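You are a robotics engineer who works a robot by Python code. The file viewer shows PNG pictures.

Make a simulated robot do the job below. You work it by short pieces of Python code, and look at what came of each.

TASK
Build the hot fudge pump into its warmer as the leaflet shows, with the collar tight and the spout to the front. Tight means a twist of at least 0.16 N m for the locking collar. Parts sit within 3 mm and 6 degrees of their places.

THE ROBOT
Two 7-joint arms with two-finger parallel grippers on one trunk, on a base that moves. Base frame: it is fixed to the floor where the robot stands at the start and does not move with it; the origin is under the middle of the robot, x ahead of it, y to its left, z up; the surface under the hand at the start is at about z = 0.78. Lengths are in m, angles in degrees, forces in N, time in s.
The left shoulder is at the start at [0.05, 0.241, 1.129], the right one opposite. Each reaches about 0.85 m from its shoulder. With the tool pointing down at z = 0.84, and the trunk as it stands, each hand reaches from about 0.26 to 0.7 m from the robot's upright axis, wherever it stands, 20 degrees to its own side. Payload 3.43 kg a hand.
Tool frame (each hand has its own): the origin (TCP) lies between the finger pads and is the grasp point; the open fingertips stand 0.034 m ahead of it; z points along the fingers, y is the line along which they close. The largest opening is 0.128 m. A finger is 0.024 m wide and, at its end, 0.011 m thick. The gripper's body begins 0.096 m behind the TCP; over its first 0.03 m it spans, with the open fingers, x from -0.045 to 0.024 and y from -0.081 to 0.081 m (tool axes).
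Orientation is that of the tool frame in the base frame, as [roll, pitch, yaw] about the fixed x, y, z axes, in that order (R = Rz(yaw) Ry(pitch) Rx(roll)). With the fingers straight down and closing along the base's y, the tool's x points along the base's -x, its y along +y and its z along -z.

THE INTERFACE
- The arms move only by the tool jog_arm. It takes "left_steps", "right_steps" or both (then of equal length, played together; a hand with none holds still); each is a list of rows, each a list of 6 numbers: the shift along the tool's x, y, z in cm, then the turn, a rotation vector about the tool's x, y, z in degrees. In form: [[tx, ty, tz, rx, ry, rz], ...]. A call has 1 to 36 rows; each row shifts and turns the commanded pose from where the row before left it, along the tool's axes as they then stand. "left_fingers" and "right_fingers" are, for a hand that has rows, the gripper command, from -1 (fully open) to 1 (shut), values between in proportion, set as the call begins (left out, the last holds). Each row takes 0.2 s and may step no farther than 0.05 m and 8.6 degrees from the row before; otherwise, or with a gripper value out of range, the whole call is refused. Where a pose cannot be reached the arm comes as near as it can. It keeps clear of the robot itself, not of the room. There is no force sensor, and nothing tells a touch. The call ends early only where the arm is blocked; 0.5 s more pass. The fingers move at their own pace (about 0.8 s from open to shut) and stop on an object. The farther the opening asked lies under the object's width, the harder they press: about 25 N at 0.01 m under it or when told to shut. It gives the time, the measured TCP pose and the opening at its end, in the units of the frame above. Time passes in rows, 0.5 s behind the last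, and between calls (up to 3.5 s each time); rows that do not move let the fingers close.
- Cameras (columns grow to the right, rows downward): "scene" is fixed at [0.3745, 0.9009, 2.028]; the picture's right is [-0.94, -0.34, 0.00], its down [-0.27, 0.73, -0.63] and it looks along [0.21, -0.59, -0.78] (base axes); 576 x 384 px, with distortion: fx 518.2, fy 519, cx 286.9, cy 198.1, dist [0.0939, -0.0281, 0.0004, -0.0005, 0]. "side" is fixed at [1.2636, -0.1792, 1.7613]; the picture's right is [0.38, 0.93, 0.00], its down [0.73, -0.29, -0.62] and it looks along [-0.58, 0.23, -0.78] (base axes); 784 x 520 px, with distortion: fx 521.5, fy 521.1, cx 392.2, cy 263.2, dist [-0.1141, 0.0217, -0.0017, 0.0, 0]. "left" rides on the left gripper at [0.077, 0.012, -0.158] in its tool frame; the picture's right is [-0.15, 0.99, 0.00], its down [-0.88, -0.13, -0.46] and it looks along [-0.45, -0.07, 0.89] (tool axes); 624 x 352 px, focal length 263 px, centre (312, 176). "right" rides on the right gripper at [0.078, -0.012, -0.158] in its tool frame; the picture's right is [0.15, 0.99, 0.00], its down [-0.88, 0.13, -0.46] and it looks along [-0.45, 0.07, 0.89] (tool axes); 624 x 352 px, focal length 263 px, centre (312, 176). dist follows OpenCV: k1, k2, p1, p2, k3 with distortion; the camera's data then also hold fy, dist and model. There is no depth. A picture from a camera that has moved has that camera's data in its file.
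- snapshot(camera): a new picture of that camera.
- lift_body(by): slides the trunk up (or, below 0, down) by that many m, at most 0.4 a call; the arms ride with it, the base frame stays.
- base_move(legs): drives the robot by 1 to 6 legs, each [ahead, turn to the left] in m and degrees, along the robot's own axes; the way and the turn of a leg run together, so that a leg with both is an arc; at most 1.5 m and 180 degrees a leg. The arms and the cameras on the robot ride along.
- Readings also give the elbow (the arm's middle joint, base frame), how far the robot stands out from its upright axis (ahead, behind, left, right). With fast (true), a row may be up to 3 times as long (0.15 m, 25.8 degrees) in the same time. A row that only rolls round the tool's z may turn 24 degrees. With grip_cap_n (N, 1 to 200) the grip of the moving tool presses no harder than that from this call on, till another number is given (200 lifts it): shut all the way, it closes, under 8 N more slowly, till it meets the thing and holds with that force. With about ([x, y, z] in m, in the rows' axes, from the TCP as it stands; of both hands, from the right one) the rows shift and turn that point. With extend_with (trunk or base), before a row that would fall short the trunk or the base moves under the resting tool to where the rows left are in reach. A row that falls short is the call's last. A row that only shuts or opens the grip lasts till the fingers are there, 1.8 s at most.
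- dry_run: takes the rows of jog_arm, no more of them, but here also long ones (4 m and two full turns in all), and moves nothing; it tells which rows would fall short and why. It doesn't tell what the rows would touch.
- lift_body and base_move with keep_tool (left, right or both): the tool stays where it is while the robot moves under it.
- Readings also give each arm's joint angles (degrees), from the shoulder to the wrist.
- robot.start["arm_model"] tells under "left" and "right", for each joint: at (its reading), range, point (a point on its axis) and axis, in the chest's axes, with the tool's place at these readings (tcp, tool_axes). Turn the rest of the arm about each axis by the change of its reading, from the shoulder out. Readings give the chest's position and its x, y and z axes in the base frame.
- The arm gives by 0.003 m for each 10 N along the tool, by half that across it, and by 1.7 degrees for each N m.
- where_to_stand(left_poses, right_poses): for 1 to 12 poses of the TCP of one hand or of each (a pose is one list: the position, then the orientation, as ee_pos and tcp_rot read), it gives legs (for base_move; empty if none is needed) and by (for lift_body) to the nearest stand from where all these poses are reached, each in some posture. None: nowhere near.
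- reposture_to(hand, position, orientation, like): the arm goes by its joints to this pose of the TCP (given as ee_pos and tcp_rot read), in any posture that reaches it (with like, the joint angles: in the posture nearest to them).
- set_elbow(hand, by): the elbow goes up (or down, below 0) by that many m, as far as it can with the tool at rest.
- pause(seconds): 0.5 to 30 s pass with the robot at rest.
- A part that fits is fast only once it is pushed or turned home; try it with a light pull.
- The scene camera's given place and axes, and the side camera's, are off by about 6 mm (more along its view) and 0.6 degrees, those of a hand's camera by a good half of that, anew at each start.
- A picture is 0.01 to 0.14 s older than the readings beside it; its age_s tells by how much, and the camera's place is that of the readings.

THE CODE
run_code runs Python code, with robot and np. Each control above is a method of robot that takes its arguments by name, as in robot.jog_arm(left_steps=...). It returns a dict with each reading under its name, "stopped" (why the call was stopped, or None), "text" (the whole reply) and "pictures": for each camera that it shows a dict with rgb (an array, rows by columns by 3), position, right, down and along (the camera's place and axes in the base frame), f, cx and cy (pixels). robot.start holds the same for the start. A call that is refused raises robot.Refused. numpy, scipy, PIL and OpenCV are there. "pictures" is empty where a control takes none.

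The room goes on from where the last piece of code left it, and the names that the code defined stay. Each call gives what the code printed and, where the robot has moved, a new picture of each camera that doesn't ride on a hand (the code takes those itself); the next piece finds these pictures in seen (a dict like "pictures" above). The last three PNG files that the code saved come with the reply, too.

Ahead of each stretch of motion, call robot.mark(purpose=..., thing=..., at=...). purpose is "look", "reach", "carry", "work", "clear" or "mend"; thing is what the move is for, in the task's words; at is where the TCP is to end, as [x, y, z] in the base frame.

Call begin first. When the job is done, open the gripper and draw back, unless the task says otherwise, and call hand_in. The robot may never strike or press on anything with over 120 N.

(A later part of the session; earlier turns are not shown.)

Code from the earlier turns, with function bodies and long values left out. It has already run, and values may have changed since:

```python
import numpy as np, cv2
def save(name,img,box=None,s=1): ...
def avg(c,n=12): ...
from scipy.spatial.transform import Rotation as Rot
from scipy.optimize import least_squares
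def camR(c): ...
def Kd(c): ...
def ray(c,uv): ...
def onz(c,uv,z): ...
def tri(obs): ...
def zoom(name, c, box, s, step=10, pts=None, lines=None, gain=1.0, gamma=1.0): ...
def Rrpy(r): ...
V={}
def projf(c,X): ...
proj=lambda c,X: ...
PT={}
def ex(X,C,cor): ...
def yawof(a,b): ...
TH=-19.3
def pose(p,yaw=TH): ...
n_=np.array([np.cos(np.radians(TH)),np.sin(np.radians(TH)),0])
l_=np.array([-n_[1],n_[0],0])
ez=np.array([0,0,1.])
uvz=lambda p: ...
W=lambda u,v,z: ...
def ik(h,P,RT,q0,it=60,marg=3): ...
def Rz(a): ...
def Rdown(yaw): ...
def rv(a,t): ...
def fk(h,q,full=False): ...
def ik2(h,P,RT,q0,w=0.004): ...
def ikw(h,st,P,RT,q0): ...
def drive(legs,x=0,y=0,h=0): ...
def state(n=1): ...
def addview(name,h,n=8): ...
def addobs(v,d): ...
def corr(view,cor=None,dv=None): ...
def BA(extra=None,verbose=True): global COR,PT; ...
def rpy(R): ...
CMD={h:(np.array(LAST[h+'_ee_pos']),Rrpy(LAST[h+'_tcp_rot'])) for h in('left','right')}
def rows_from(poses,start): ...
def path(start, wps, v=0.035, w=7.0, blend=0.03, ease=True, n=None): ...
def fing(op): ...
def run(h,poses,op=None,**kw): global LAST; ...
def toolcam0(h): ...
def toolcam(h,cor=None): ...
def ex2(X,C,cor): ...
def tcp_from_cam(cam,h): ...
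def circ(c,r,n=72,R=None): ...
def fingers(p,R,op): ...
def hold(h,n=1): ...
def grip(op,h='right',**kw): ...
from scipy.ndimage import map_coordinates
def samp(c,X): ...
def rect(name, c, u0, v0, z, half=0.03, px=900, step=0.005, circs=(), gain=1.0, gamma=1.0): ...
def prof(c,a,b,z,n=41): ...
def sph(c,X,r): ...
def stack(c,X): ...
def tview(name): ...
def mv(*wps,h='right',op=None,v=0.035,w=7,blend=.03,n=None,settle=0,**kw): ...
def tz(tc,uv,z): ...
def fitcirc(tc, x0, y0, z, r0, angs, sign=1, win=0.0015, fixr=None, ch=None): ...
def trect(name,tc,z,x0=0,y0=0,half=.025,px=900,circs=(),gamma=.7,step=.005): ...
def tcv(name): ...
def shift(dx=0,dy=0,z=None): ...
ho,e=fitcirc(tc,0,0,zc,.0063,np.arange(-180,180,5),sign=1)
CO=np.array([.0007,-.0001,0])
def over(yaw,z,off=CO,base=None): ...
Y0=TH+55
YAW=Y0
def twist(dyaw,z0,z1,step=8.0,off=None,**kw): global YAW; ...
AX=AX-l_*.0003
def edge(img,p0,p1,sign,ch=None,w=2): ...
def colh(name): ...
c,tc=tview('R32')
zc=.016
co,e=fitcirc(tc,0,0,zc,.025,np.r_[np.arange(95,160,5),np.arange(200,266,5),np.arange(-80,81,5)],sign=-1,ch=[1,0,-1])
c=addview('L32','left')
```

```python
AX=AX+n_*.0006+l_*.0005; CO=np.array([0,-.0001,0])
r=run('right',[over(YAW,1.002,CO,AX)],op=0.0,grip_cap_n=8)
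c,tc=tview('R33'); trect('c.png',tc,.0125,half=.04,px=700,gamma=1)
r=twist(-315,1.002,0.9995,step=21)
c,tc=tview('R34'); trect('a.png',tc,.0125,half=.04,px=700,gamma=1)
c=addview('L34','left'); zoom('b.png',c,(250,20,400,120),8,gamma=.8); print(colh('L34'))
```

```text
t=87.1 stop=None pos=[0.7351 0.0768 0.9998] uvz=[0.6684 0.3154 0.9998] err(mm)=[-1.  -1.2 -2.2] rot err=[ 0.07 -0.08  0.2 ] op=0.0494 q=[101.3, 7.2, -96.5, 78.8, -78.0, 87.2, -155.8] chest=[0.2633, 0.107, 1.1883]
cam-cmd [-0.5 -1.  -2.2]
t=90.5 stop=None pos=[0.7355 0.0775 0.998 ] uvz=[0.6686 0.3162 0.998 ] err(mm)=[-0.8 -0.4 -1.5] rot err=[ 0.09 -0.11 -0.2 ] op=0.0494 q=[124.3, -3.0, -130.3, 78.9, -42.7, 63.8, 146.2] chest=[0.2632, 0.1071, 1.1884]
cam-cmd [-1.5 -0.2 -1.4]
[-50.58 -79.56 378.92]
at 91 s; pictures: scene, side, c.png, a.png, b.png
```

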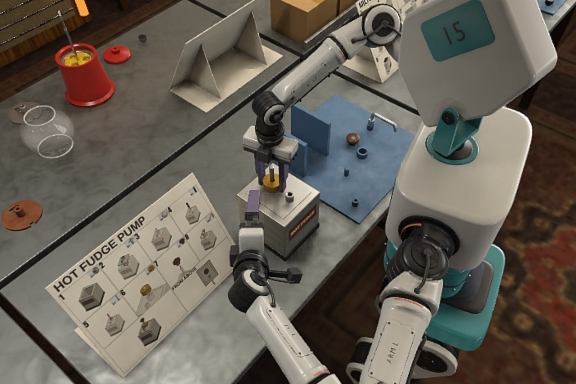

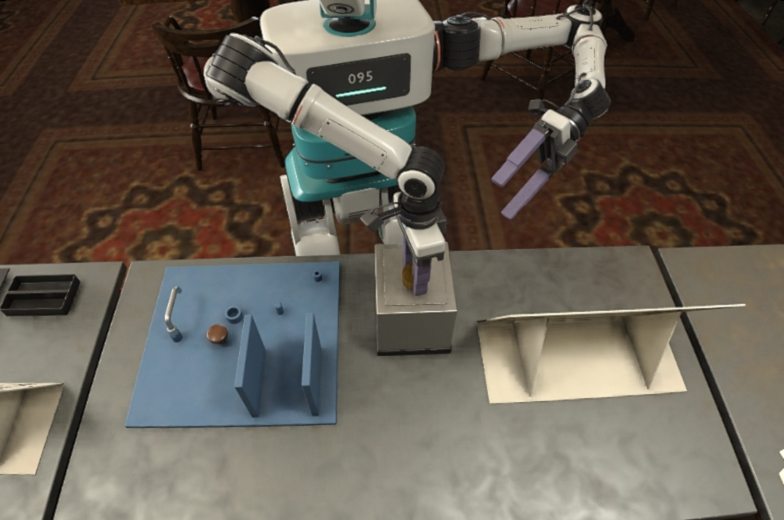

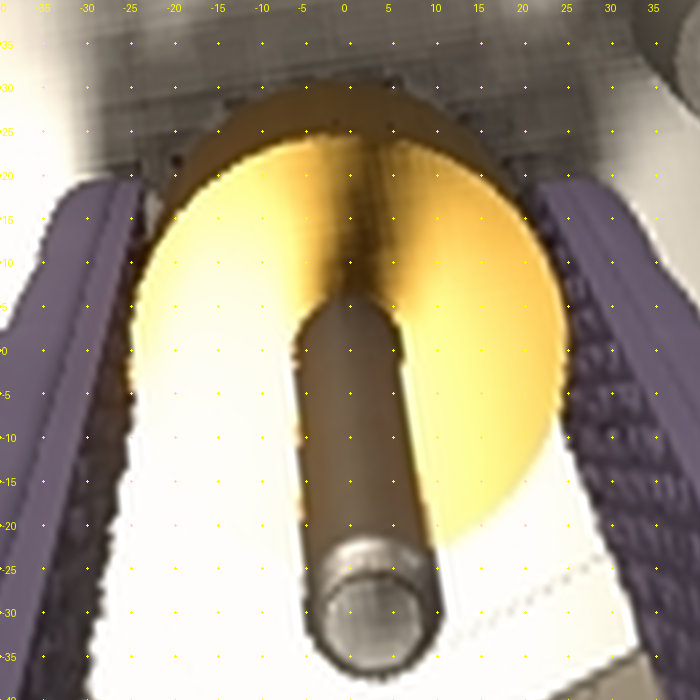

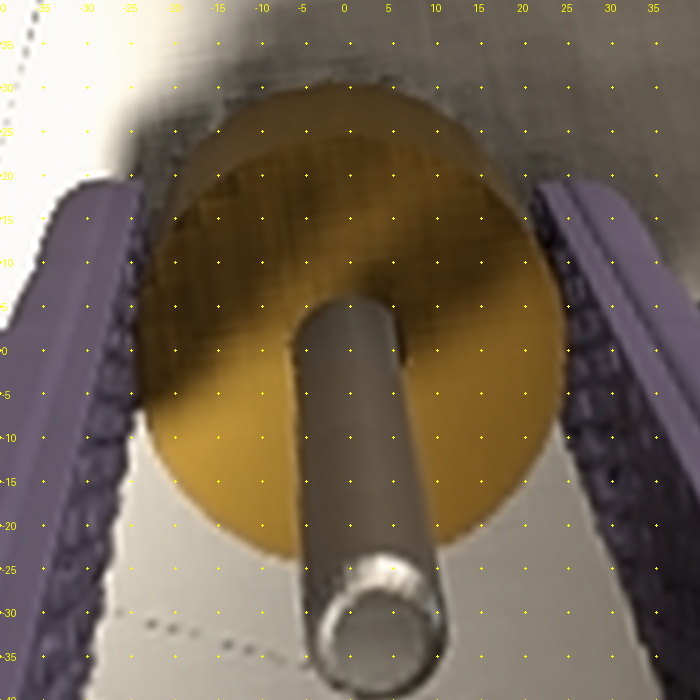

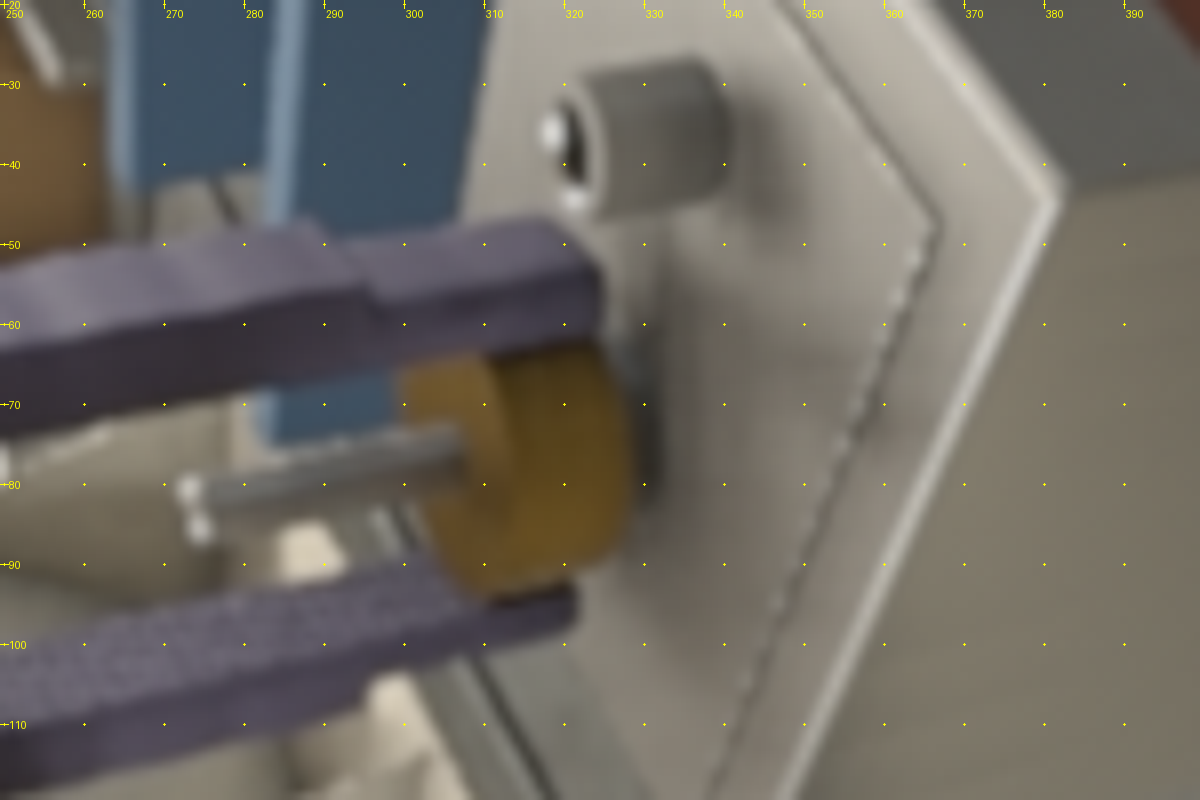

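```python
def stroke(tag,z0,dy=315,cap=8,back=315):
    r=grip(0.062); tview('Ro'+tag); addview('Lo'+tag,'left')
    r=twist(+back,CMD['right'][0][2],z0,step=23)
    r=grip(0.0,grip_cap_n=cap); tview('Rg'+tag)
    r=twist(-dy,z0,z0-.003*dy/360,step=21)
    c,tc=tview('Re'+tag); trect('a.png',tc,.0125,half=.04,px=700,gamma=1)
    c=addview('Le'+tag,'left'); zoom('b.png',c,(250,20,400,120),8,gamma=.8); print(colh('Le'+tag))
stroke('3',0.9998)
```

```text
t=91.3 stop=None pos=[0.736  0.0766 0.996 ] uvz=[0.6693 0.3156 0.996 ] err(mm)=[-0.  -1.1 -3.5] rot err=[ 0.09 -0.11 -0.3 ] op=0.0624 q=[124.2, -3.0, -130.4, 79.0, -42.8, 63.7, 146.3] chest=[0.2633, 0.107, 1.1884]
cam-cmd [ 0.2 -1.1 -3.6]
t=94.6 stop=None pos=[0.7351 0.0764 0.9976] uvz=[0.6685 0.3151 0.9976] err(mm)=[-0.8 -1.6 -2.2] rot err=[-0.14  0.01  0.1 ] op=0.0624 q=[101.4, 7.0, -97.1, 78.6, -77.9, 86.9, -155.9] chest=[0.2633, 0.1072, 1.188]
t=96.1 stop=None pos=[0.7359 0.0782 0.9987] uvz=[0.6687 0.317  0.9987] err(mm)=[-0.7  0.4 -1.1] rot err=[-0.07  0.08  0.1 ] op=0.0496 q=[101.4, 6.8, -97.1, 78.3, -77.8, 86.9, -156.1] chest=[0.2633, 0.1071, 1.188]
cam-cmd [ 0.6  0.6 -2.5]
t=99.6 stop=None pos=[0.7349 0.0771 0.996 ] uvz=[0.6681 0.3157 0.996 ] err(mm)=[-1.2 -0.9 -1.2] rot err=[ 0.09 -0.11 -0.3 ] op=0.0497 q=[124.3, -3.3, -130.7, 79.1, -42.6, 63.3, 146.3] chest=[0.2634, 0.1073, 1.1886]
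cam-cmd [ 0.7 -0.5 -3. ]
[-49.07 -78.12 378.69]
at 100 s; pictures: scene, side, a.png, b.png
```

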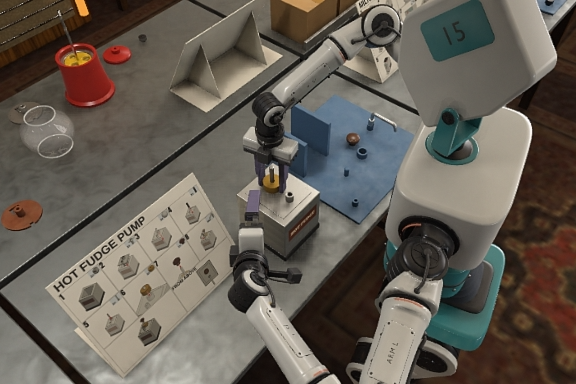

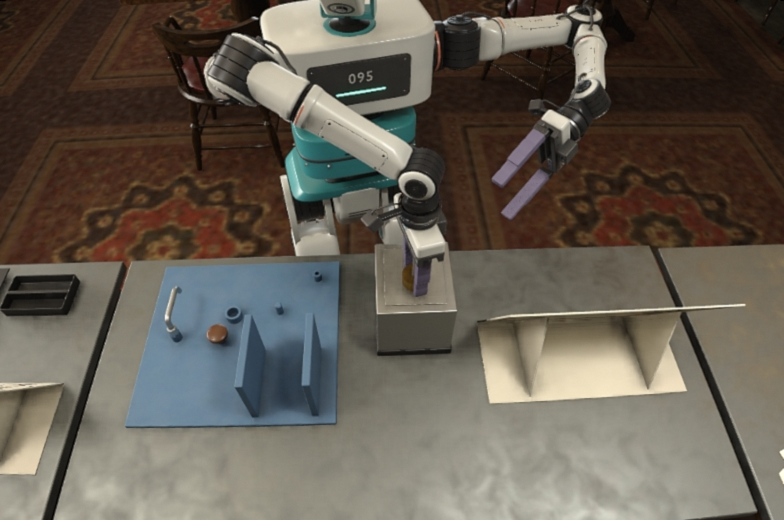

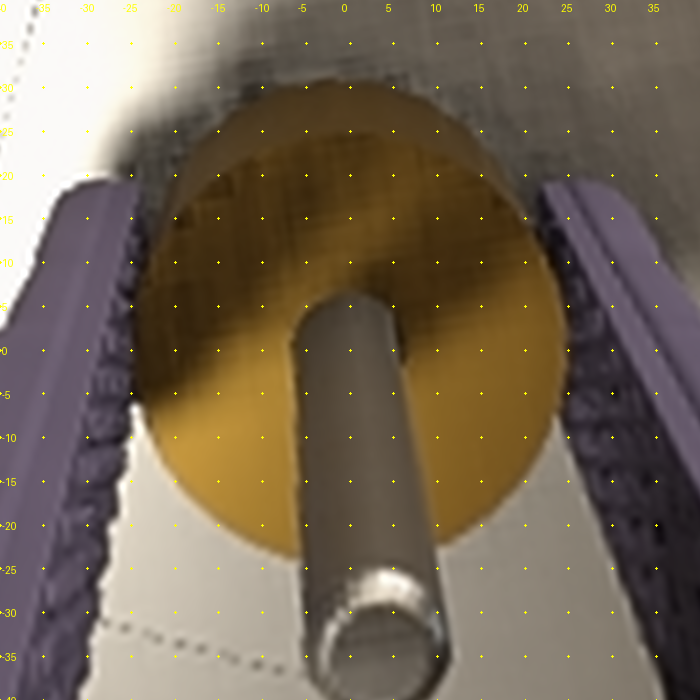

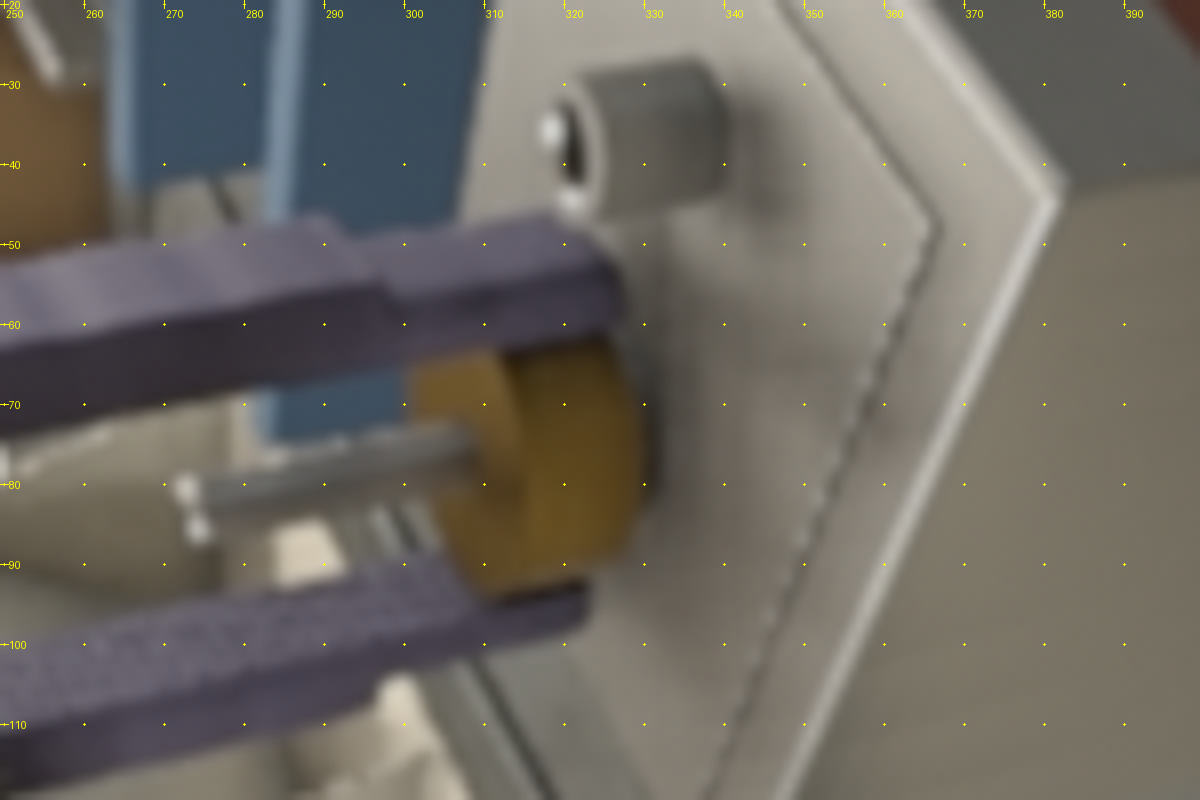

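```python
def lag(name,r):
    R=tcp_from_cam(V[name]['cam'],'right')[1]; f=lambda R:Rot.from_matrix(R@CMD['right'][1].T).as_rotvec(degrees=True)[2]
    return f(R),f(Rrpy(r['right_tcp_rot']))
r=grip(0.062); tview('Ro4'); addview('Lo4','left'); print(colh('Lo4'))
z=0.9975
r=twist(+315,CMD['right'][0][2],z,step=23)
r=grip(0.0,grip_cap_n=8); tview('Rg4')
for k in range(3):
    r=twist(-105,z,z-.0009,step=21); z-=.0009
    c,tc=tview(f'Re4{k}'); addview(f'Le4{k}','left'); lg=lag(f'Re4{k}',r); print('lag',np.round(lg,2),'yaw',YAW-TH,colh(f'Le4{k}'))
    if np.mean(lg)>0.5: break
trect('a.png',tc,.0125,half=.04,px=700,gamma=1); zoom('b.png',corr(V[f'Le4{k}']),(250,20,400,120),8,gamma=.8)
```

```text
t=100.4 stop=None pos=[0.7354 0.0764 0.9953] uvz=[0.6688 0.3152 0.9953] err(mm)=[-0.5 -1.4 -1.9] rot err=[ 0.18 -0.21  0.1 ] op=0.0617 q=[124.2, -3.2, -130.6, 79.1, -42.8, 63.4, 145.9] chest=[0.2633, 0.1071, 1.1886]
cam-cmd [-0.5 -1.2 -3. ]
[-49.1  -78.32 378.94]
t=103.7 stop=None pos=[0.7351 0.0767 0.9936] uvz=[0.6684 0.3154 0.9936] err(mm)=[-0.9 -1.3 -3.9] rot err=[-0.23 -0.2   0.5 ] op=0.0617 q=[100.6, 7.1, -96.8, 78.9, -78.7, 86.9, -156.0] chest=[0.2633, 0.1069, 1.1884]
t=105.2 stop=None pos=[0.735  0.077  0.9937] uvz=[0.6682 0.3156 0.9937] err(mm)=[-1.1 -1.1 -3.8] rot err=[-0.22 -0.05  0.  ] op=0.0494 q=[100.7, 7.1, -96.8, 78.9, -78.7, 86.8, -155.5] chest=[0.2633, 0.1071, 1.1884]
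cam-cmd [-0.2 -1.  -3.8]
t=106.7 stop=None pos=[0.7364 0.0759 0.9931] uvz=[0.6699 0.315  0.9931] err(mm)=[ 0.4 -1.7 -3.5] rot err=[-0.27 -0.13 -0.1 ] op=0.0494 q=[106.4, 5.9, -104.5, 78.7, -71.4, 81.3, -52.0] chest=[0.2642, 0.1063, 1.1855]
cam-cmd [-1.3 -1.5 -3.7]
lag [-0.03 -0.1 ] yaw -45.000000000000014 [-48.55 -77.6  378.99]
t=108.2 stop=None pos=[0.7361 0.0782 0.9925] uvz=[0.6689 0.3171 0.9925] err(mm)=[-0.6  0.6 -3.2] rot err=[ 0.02 -0.1  -0.1 ] op=0.0496 q=[113.4, 3.5, -114.9, 79.0, -61.4, 73.6, 49.8] chest=[0.2639, 0.1076, 1.1873]
cam-cmd [-1.6 -0.2 -3.2]
lag [-0.04 -0.1 ] yaw -150.0 [-57.79 -77.23 378.93]
t=109.5 stop=None pos=[0.7347 0.0769 0.9909] uvz=[0.668  0.3154 0.9909] err(mm)=[-1.4 -1.2 -3.9] rot err=[-0.01 -0.1   0.1 ] op=0.0496 q=[123.0, -2.6, -129.4, 79.0, -44.7, 64.0, 146.8] chest=[0.2639, 0.1075, 1.1877]
cam-cmd [-0.7 -0.2 -5.3]
lag [0.23 0.1 ] yaw -255.0 [-48.35 -77.49 378.91]
at 110 s; pictures: scene, side, a.png, b.png
```

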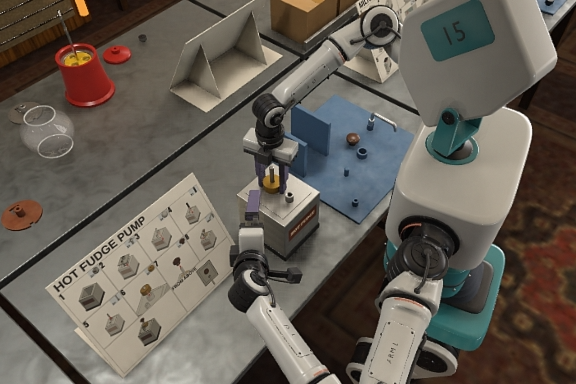

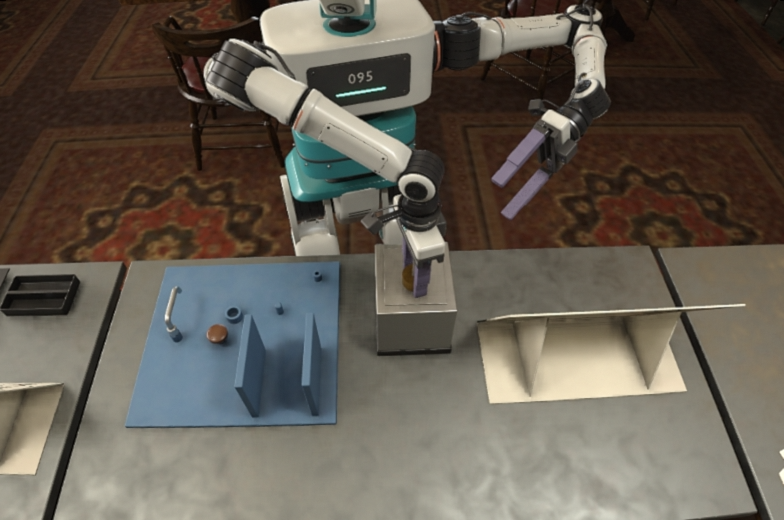

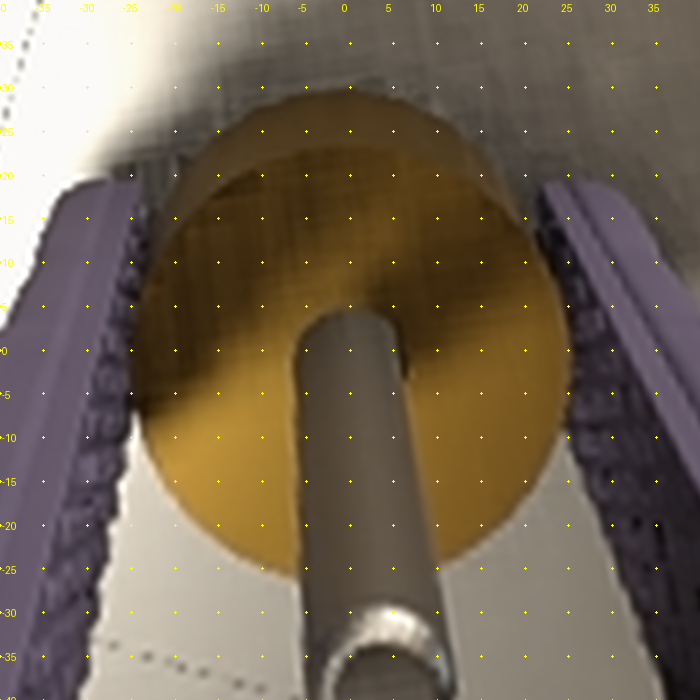

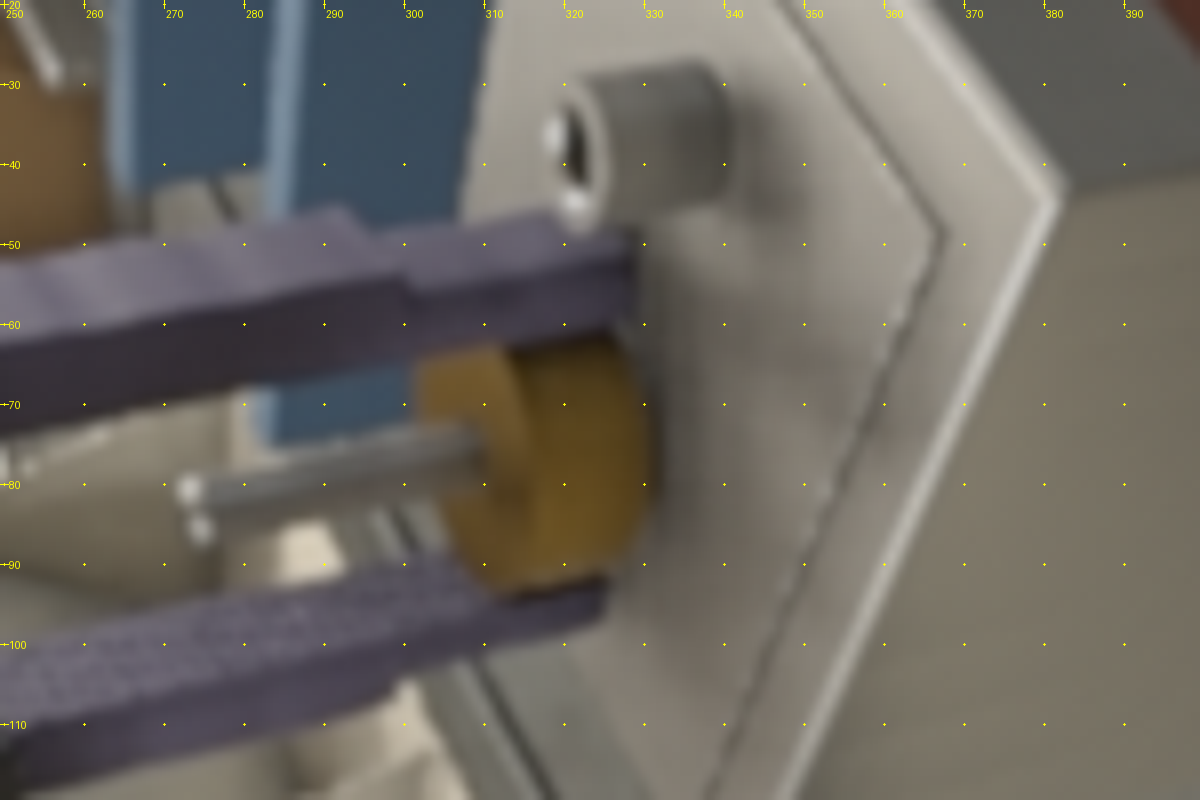

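```python
zc_=CMD['right'][0][2]
r=twist(-16,zc_+.001,zc_+.0015,step=4,grip_cap_n=13)
c,tc=tview('Re5'); addview('Le5','left'); print('lag',np.round(lag('Re5',r),2),colh('Le5'))
zoom('b.png',corr(V['Le5']),(250,20,400,140),7,gamma=.8)
zoom('a.png',tc,(130,0,500,240),4,step=0)
```

```text
t=110.6 stop=None pos=[0.7352 0.0765 0.992 ] uvz=[0.6686 0.3152 0.992 ] err(mm)=[-0.8 -1.4 -4.3] rot err=[0.22 0.03 0.5 ] op=0.0499 q=[124.6, -3.9, -131.8, 78.9, -41.3, 62.7, 160.8] chest=[0.2639, 0.1075, 1.1877]
cam-cmd [-1.  -1.1 -4.4]
lag [0.48 0.5 ] [-48.33 -77.51 378.91]
at 111 s; pictures: scene, side, b.png, a.png
```

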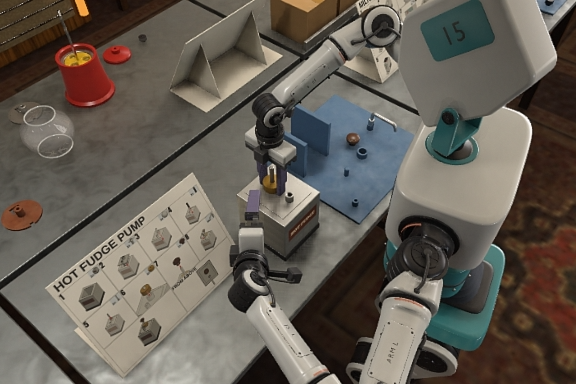

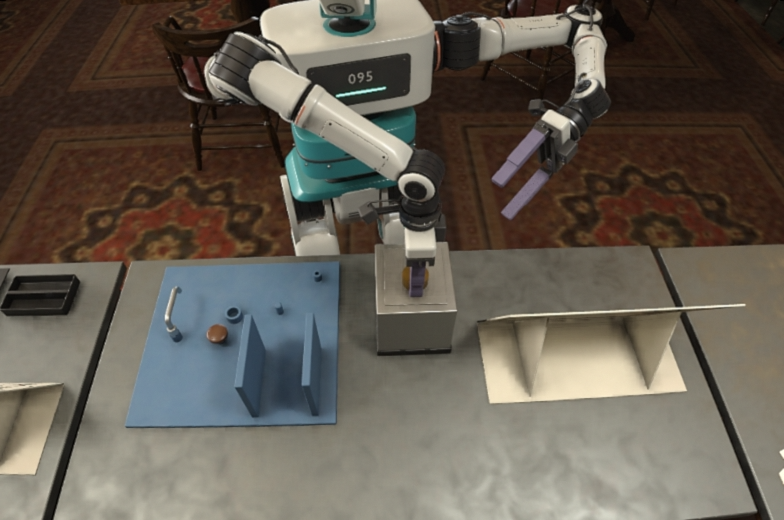

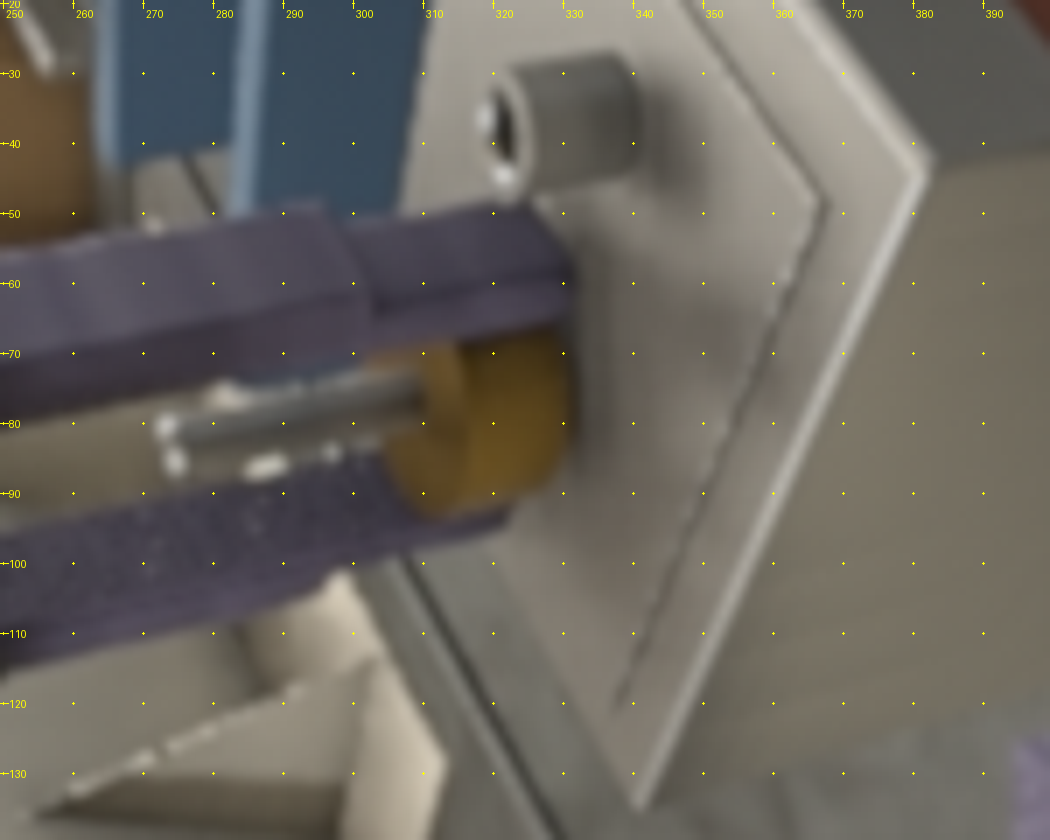

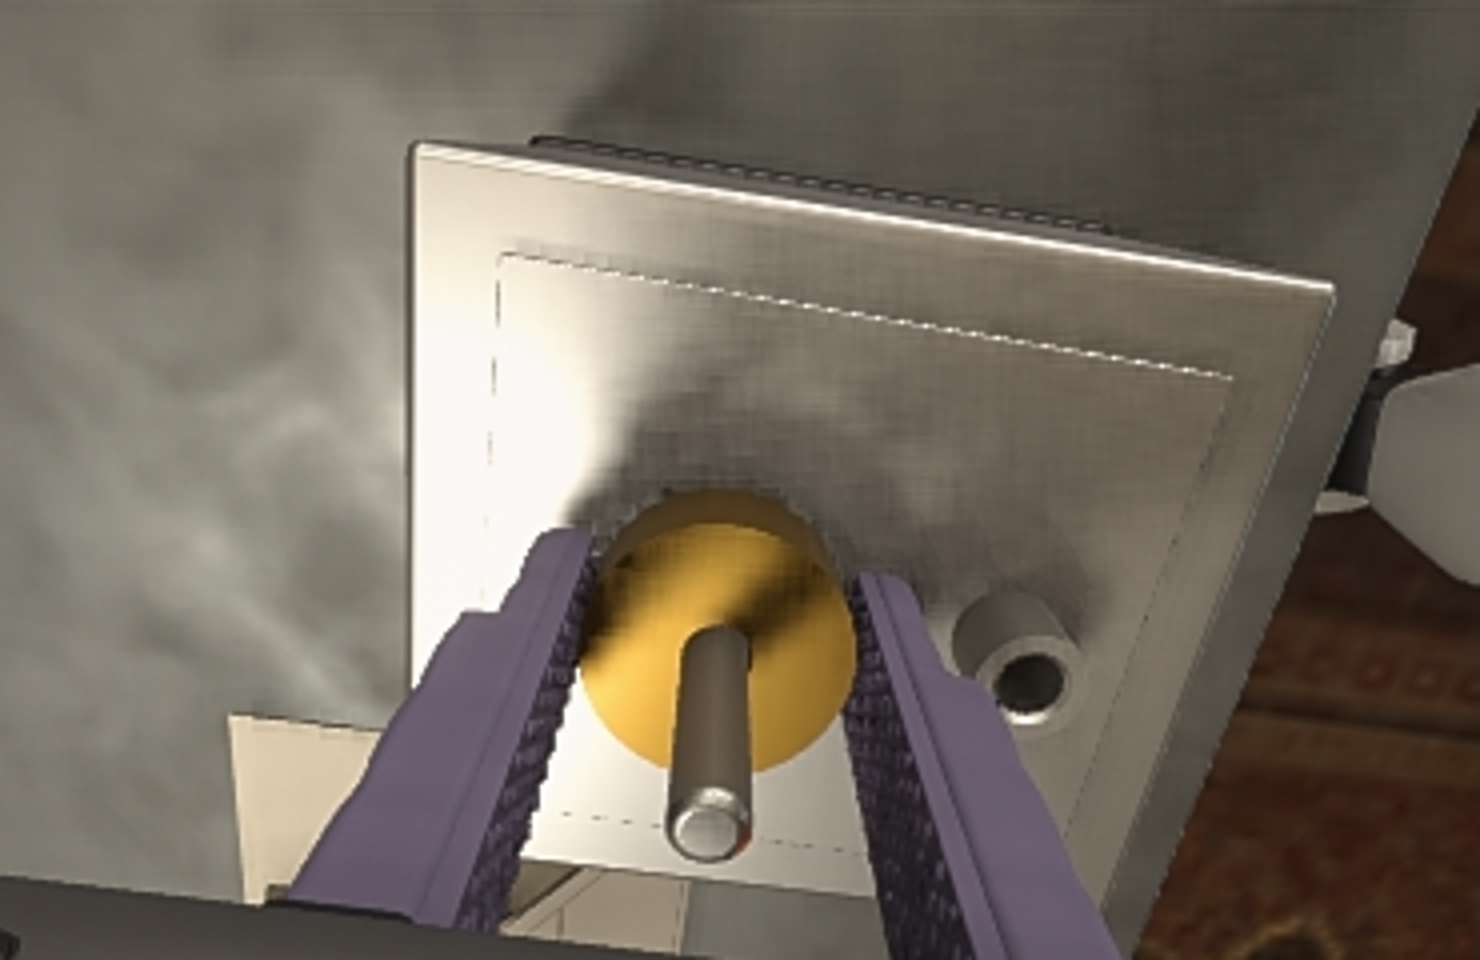

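```python
robot.mark(purpose='clear',thing='locking collar',at=[float(AX[0]),float(AX[1]),1.085])
r=grip(0.064)
c,tc=tview('Ro5'); addview('Lo5','left'); print('lag',np.round(lag('Ro5',r),2),colh('Lo5'))
def line_ang(tc,z):
    # direction of the warmer's bright rim edge in the tool frame
    ys=np.linspace(-.05,.09,57); xs=[]
    for y in ys:
        x=np.linspace(.062,.085,231); I=samp(tc,np.stack([x,y+0*x,z+0*x],1)).mean(1); g=np.clip(-np.gradient(I),0,None); g=np.clip(g-.5*g.max(),0,None); xs.append(g@x/g.sum())
    o=least_squares(lambda p:p[0]*ys+p[1]-np.array(xs),[0,.075],loss='soft_l1',f_scale=.0001); return np.degrees(o.x[0]),np.std(o.fun)*1000
a1=line_ang(tcv('Re5'),.0445); a2=line_ang(tcv('Ro5'),.0445); print(a1,a2,'twist ~',abs(a1[0]-a2[0])/1.7,'N m')
zt_=r['right_ee_pos'][2]
trect('a.png',tc,zt_-.9815,half=.035,px=700,gamma=1); trect('b.png',tc,zt_-1.0365,half=.015,px=500,gamma=1)
trect('c.png',tc,zt_-.9475,x0=0,y0=.02,half=.1,px=1000,step=.01,gamma=1)
```

```text
t=111.6 stop=None pos=[0.7361 0.0767 0.9924] uvz=[0.6694 0.3157 0.9924] err(mm)=[ 0.  -1.  -3.9] rot err=[ 0.09 -0.03 -0.1 ] op=0.0636 q=[124.6, -4.0, -131.9, 78.7, -41.2, 62.8, 161.1] chest=[0.2639, 0.1075, 1.1878]
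cam-cmd [-0.4 -0.3 -2.8]
lag [ 0.03 -0.1 ] [-48.33 -77.6  378.88]
(np.float64(0.44127968414674246), np.float64(0.18231339301838306)) (np.float64(0.9545930589911492), np.float64(0.21714924160586907)) twist ~ 0.3019490440261216 N m
at 112 s; pictures: scene, side, a.png, b.png, c.png
```

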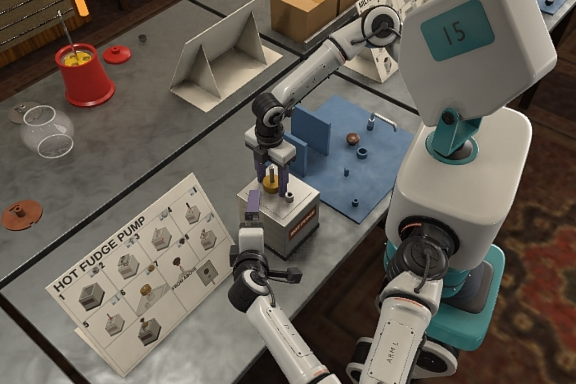

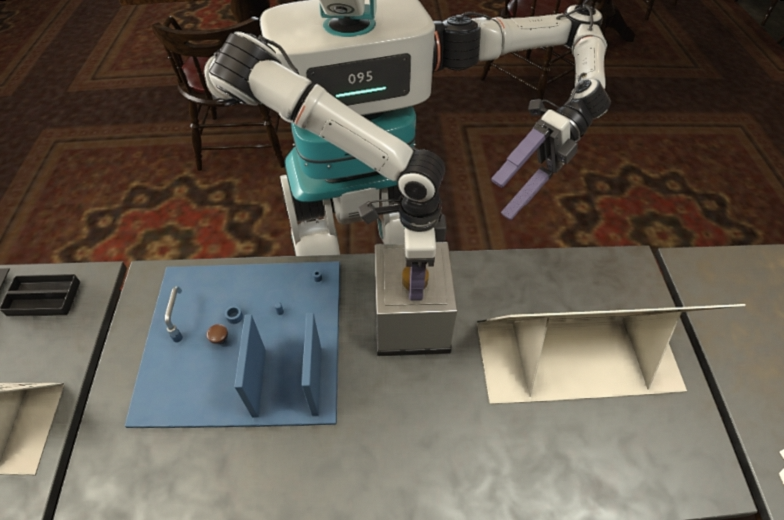

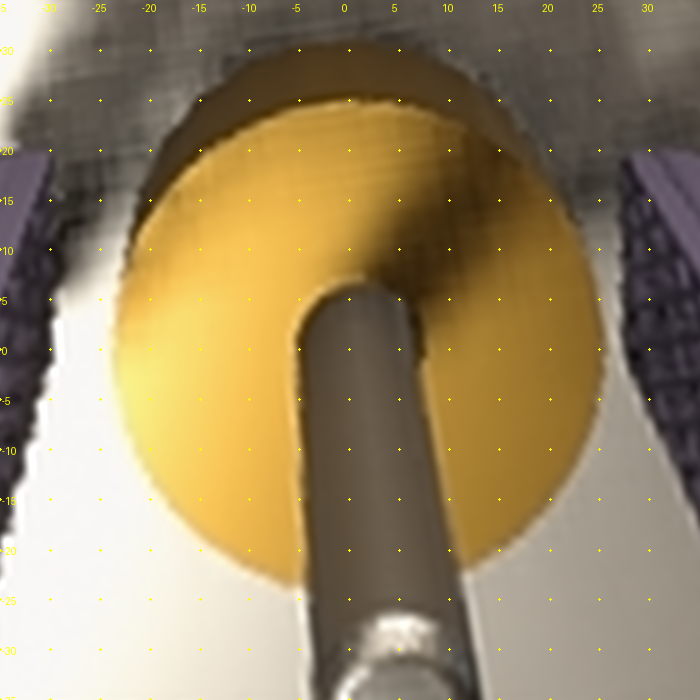

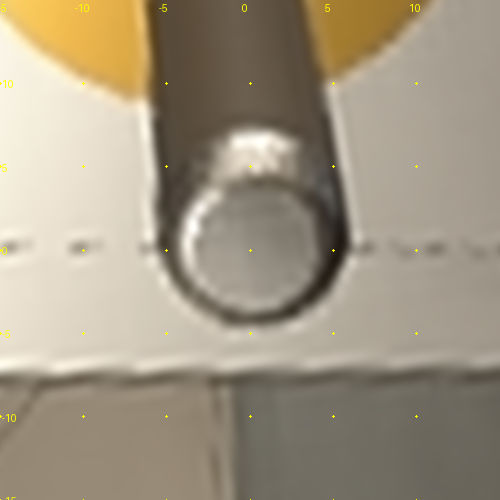

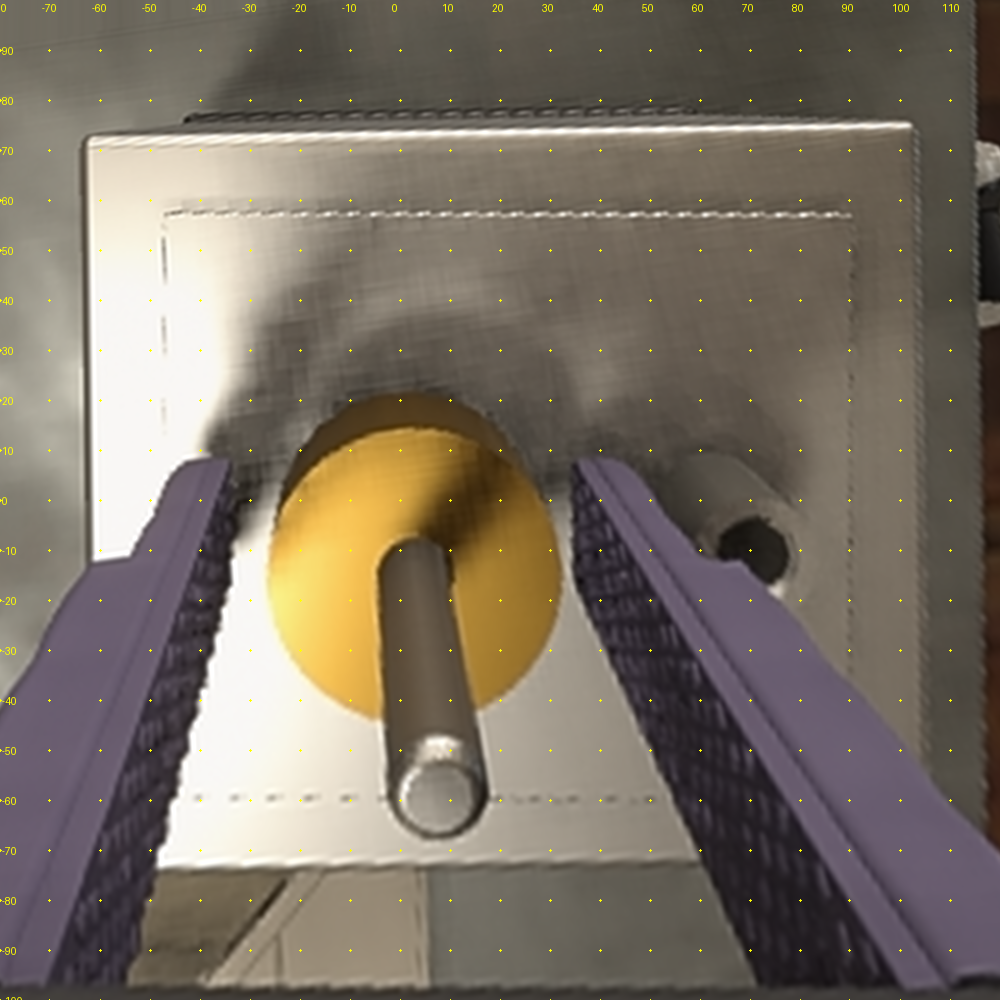

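```python
p,R=CMD['right']; CMD['right']=(p-.003*ez-.0006*l_,R)
p=CMD['right'][0]; s=PT['knob'].copy(); print(uvz(s))
RK=Rdown(TH-180)
wps=[(np.array([p[0],p[1],1.09]),Rdown(YAW+10)),(W(.675,.10,1.08),Rdown(YAW+50)),(np.array([s[0],s[1],.99]),Rdown(TH-185)),(np.array([s[0],s[1],.865]),RK)]
ps=path(CMD['right'],wps,blend=.02); ps+=ps[-1:]
t=robot.dry_run(right_steps=rows_from(ps,CMD['right']))['text']; print(t,len(ps))
if 'every row' in t:
    robot.mark(purpose='reach',thing='knob',at=[float(s[0]),float(s[1]),float(s[2]+.02)])
    r=run('right',ps,grip_cap_n=200)
    c,tc=tview('R40')
    zc=r['right_ee_pos'][2]-s[2]
    trect('a.png',tc,zc,half=.04)
    zoom('b.png',c,(0,0,624,352),2,step=0,pts=proj(c,list(PT.values())))
    c=addview('L40','left'); zoom('c.png',c,(250,20,400,120),8,gamma=.8)
```

```text
[ 0.68326587 -0.09920188  0.81142213]
every row is in reach 22
t=116.3 stop=None pos=[ 0.6132 -0.318   0.864 ] uvz=[ 0.6838 -0.0975  0.864 ] err(mm)=[ 0.6  1.7 -1. ] rot err=[ 0.22  0.03 -0.1 ] op=0.0636 q=[107.1, 74.5, -126.1, 110.5, -92.4, 70.0, 48.8] chest=[0.2642, 0.107, 1.1849]
cam-cmd [-0.1  1.8 -1.7]
at 116 s; pictures: scene, side, a.png, b.png, c.png
```

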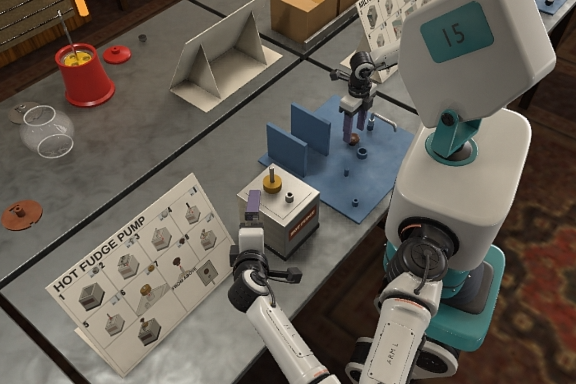

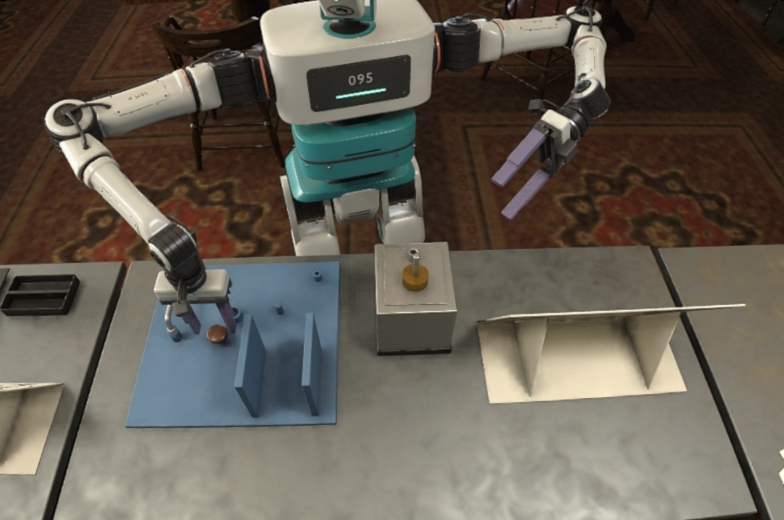

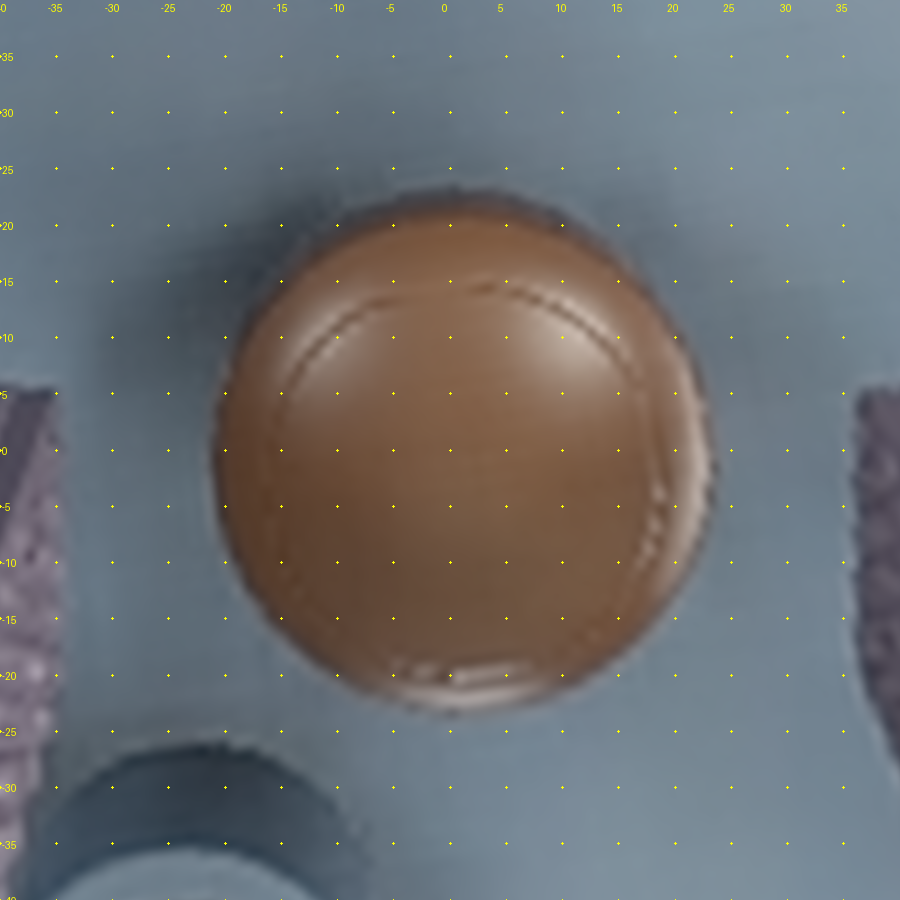

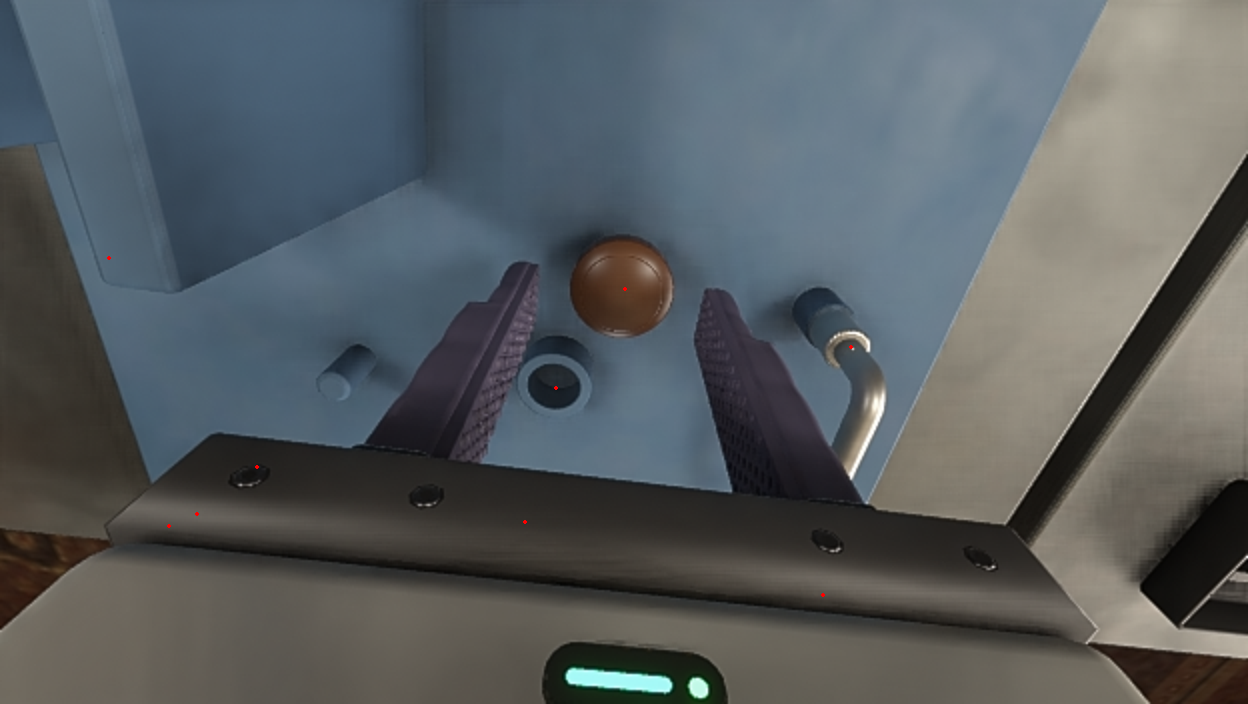

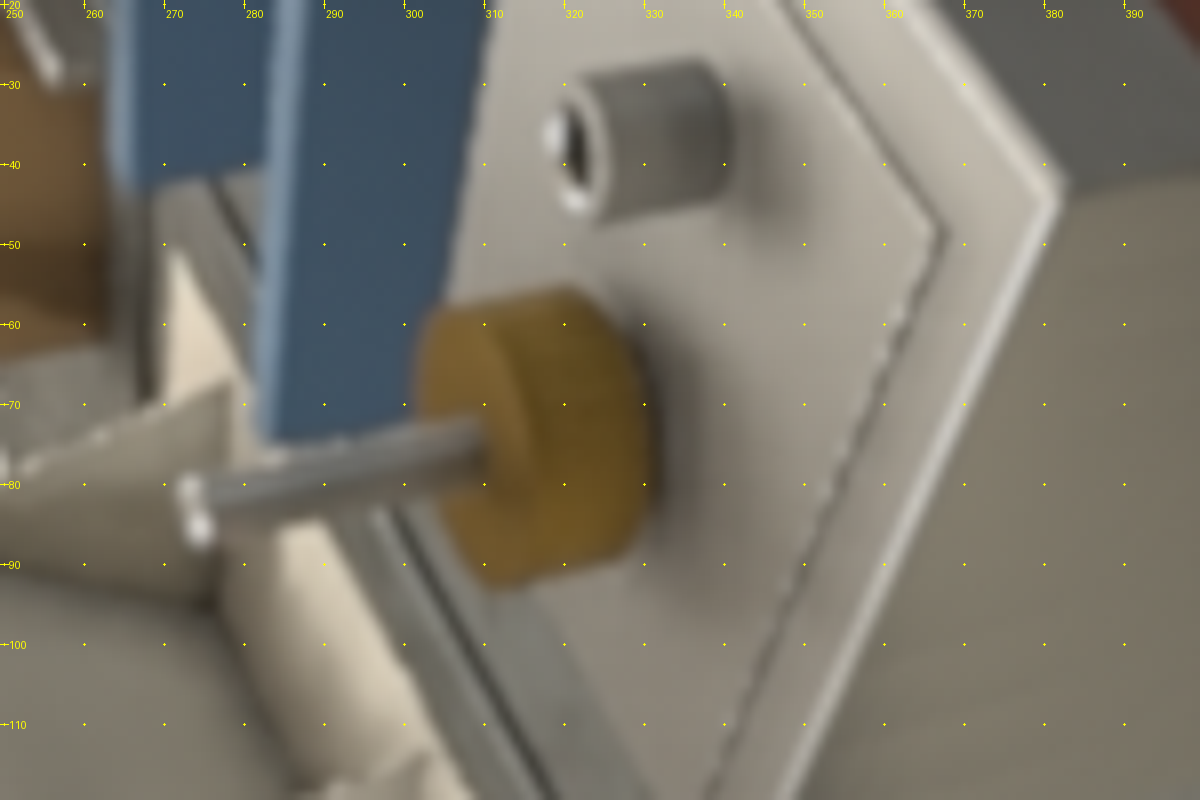

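```python
ko,e=fitcirc(tc,0,.001,zc,.0225,np.arange(-180,180,5),sign=-1,ch=[1,0,-1]); print(ko*1000,e*1000)
r=mv(shift(0,ko[1],.8345),v=.015,settle=1)
r=grip(0.0)
c,tc=tview('R41'); zk=r['right_ee_pos'][2]-s[2]
ko,e=fitcirc(tc,0,0,zk,.0225,np.r_[np.arange(-65,66,5),np.arange(115,246,5)],sign=-1,ch=[1,0,-1]); print(ko*1000,e*1000,zk)
trect('a.png',tc,zk,half=.035,circs=[ko],px=800)
```

```text
[-1.03956494  1.18853096 22.24145264] 0.0714677512553312
t=117.5 stop=None pos=[ 0.6119 -0.3203  0.8325] uvz=[ 0.6834 -0.1001  0.8325] err(mm)=[ 0.1  0.3 -2. ] rot err=[ 0.25  0.12 -0.1 ] op=0.0636 q=[98.7, 73.4, -123.0, 108.2, -95.3, 65.9, 48.9] chest=[0.2638, 0.1075, 1.188]
t=118.6 stop=None pos=[ 0.6119 -0.3203  0.8328] uvz=[ 0.6834 -0.1001  0.8328] err(mm)=[ 0.1  0.3 -1.7] rot err=[ 0.22  0.03 -0.2 ] op=0.042 q=[98.8, 73.5, -123.0, 108.3, -95.4, 65.9, 49.0] chest=[0.2637, 0.1075, 1.1879]
cam-cmd [-0.2  0.4 -1.3]
[-1.25691085  0.13133553 22.23721449] 0.08424973125825617 0.02137787172384642
at 119 s; pictures: scene, side, a.png
```

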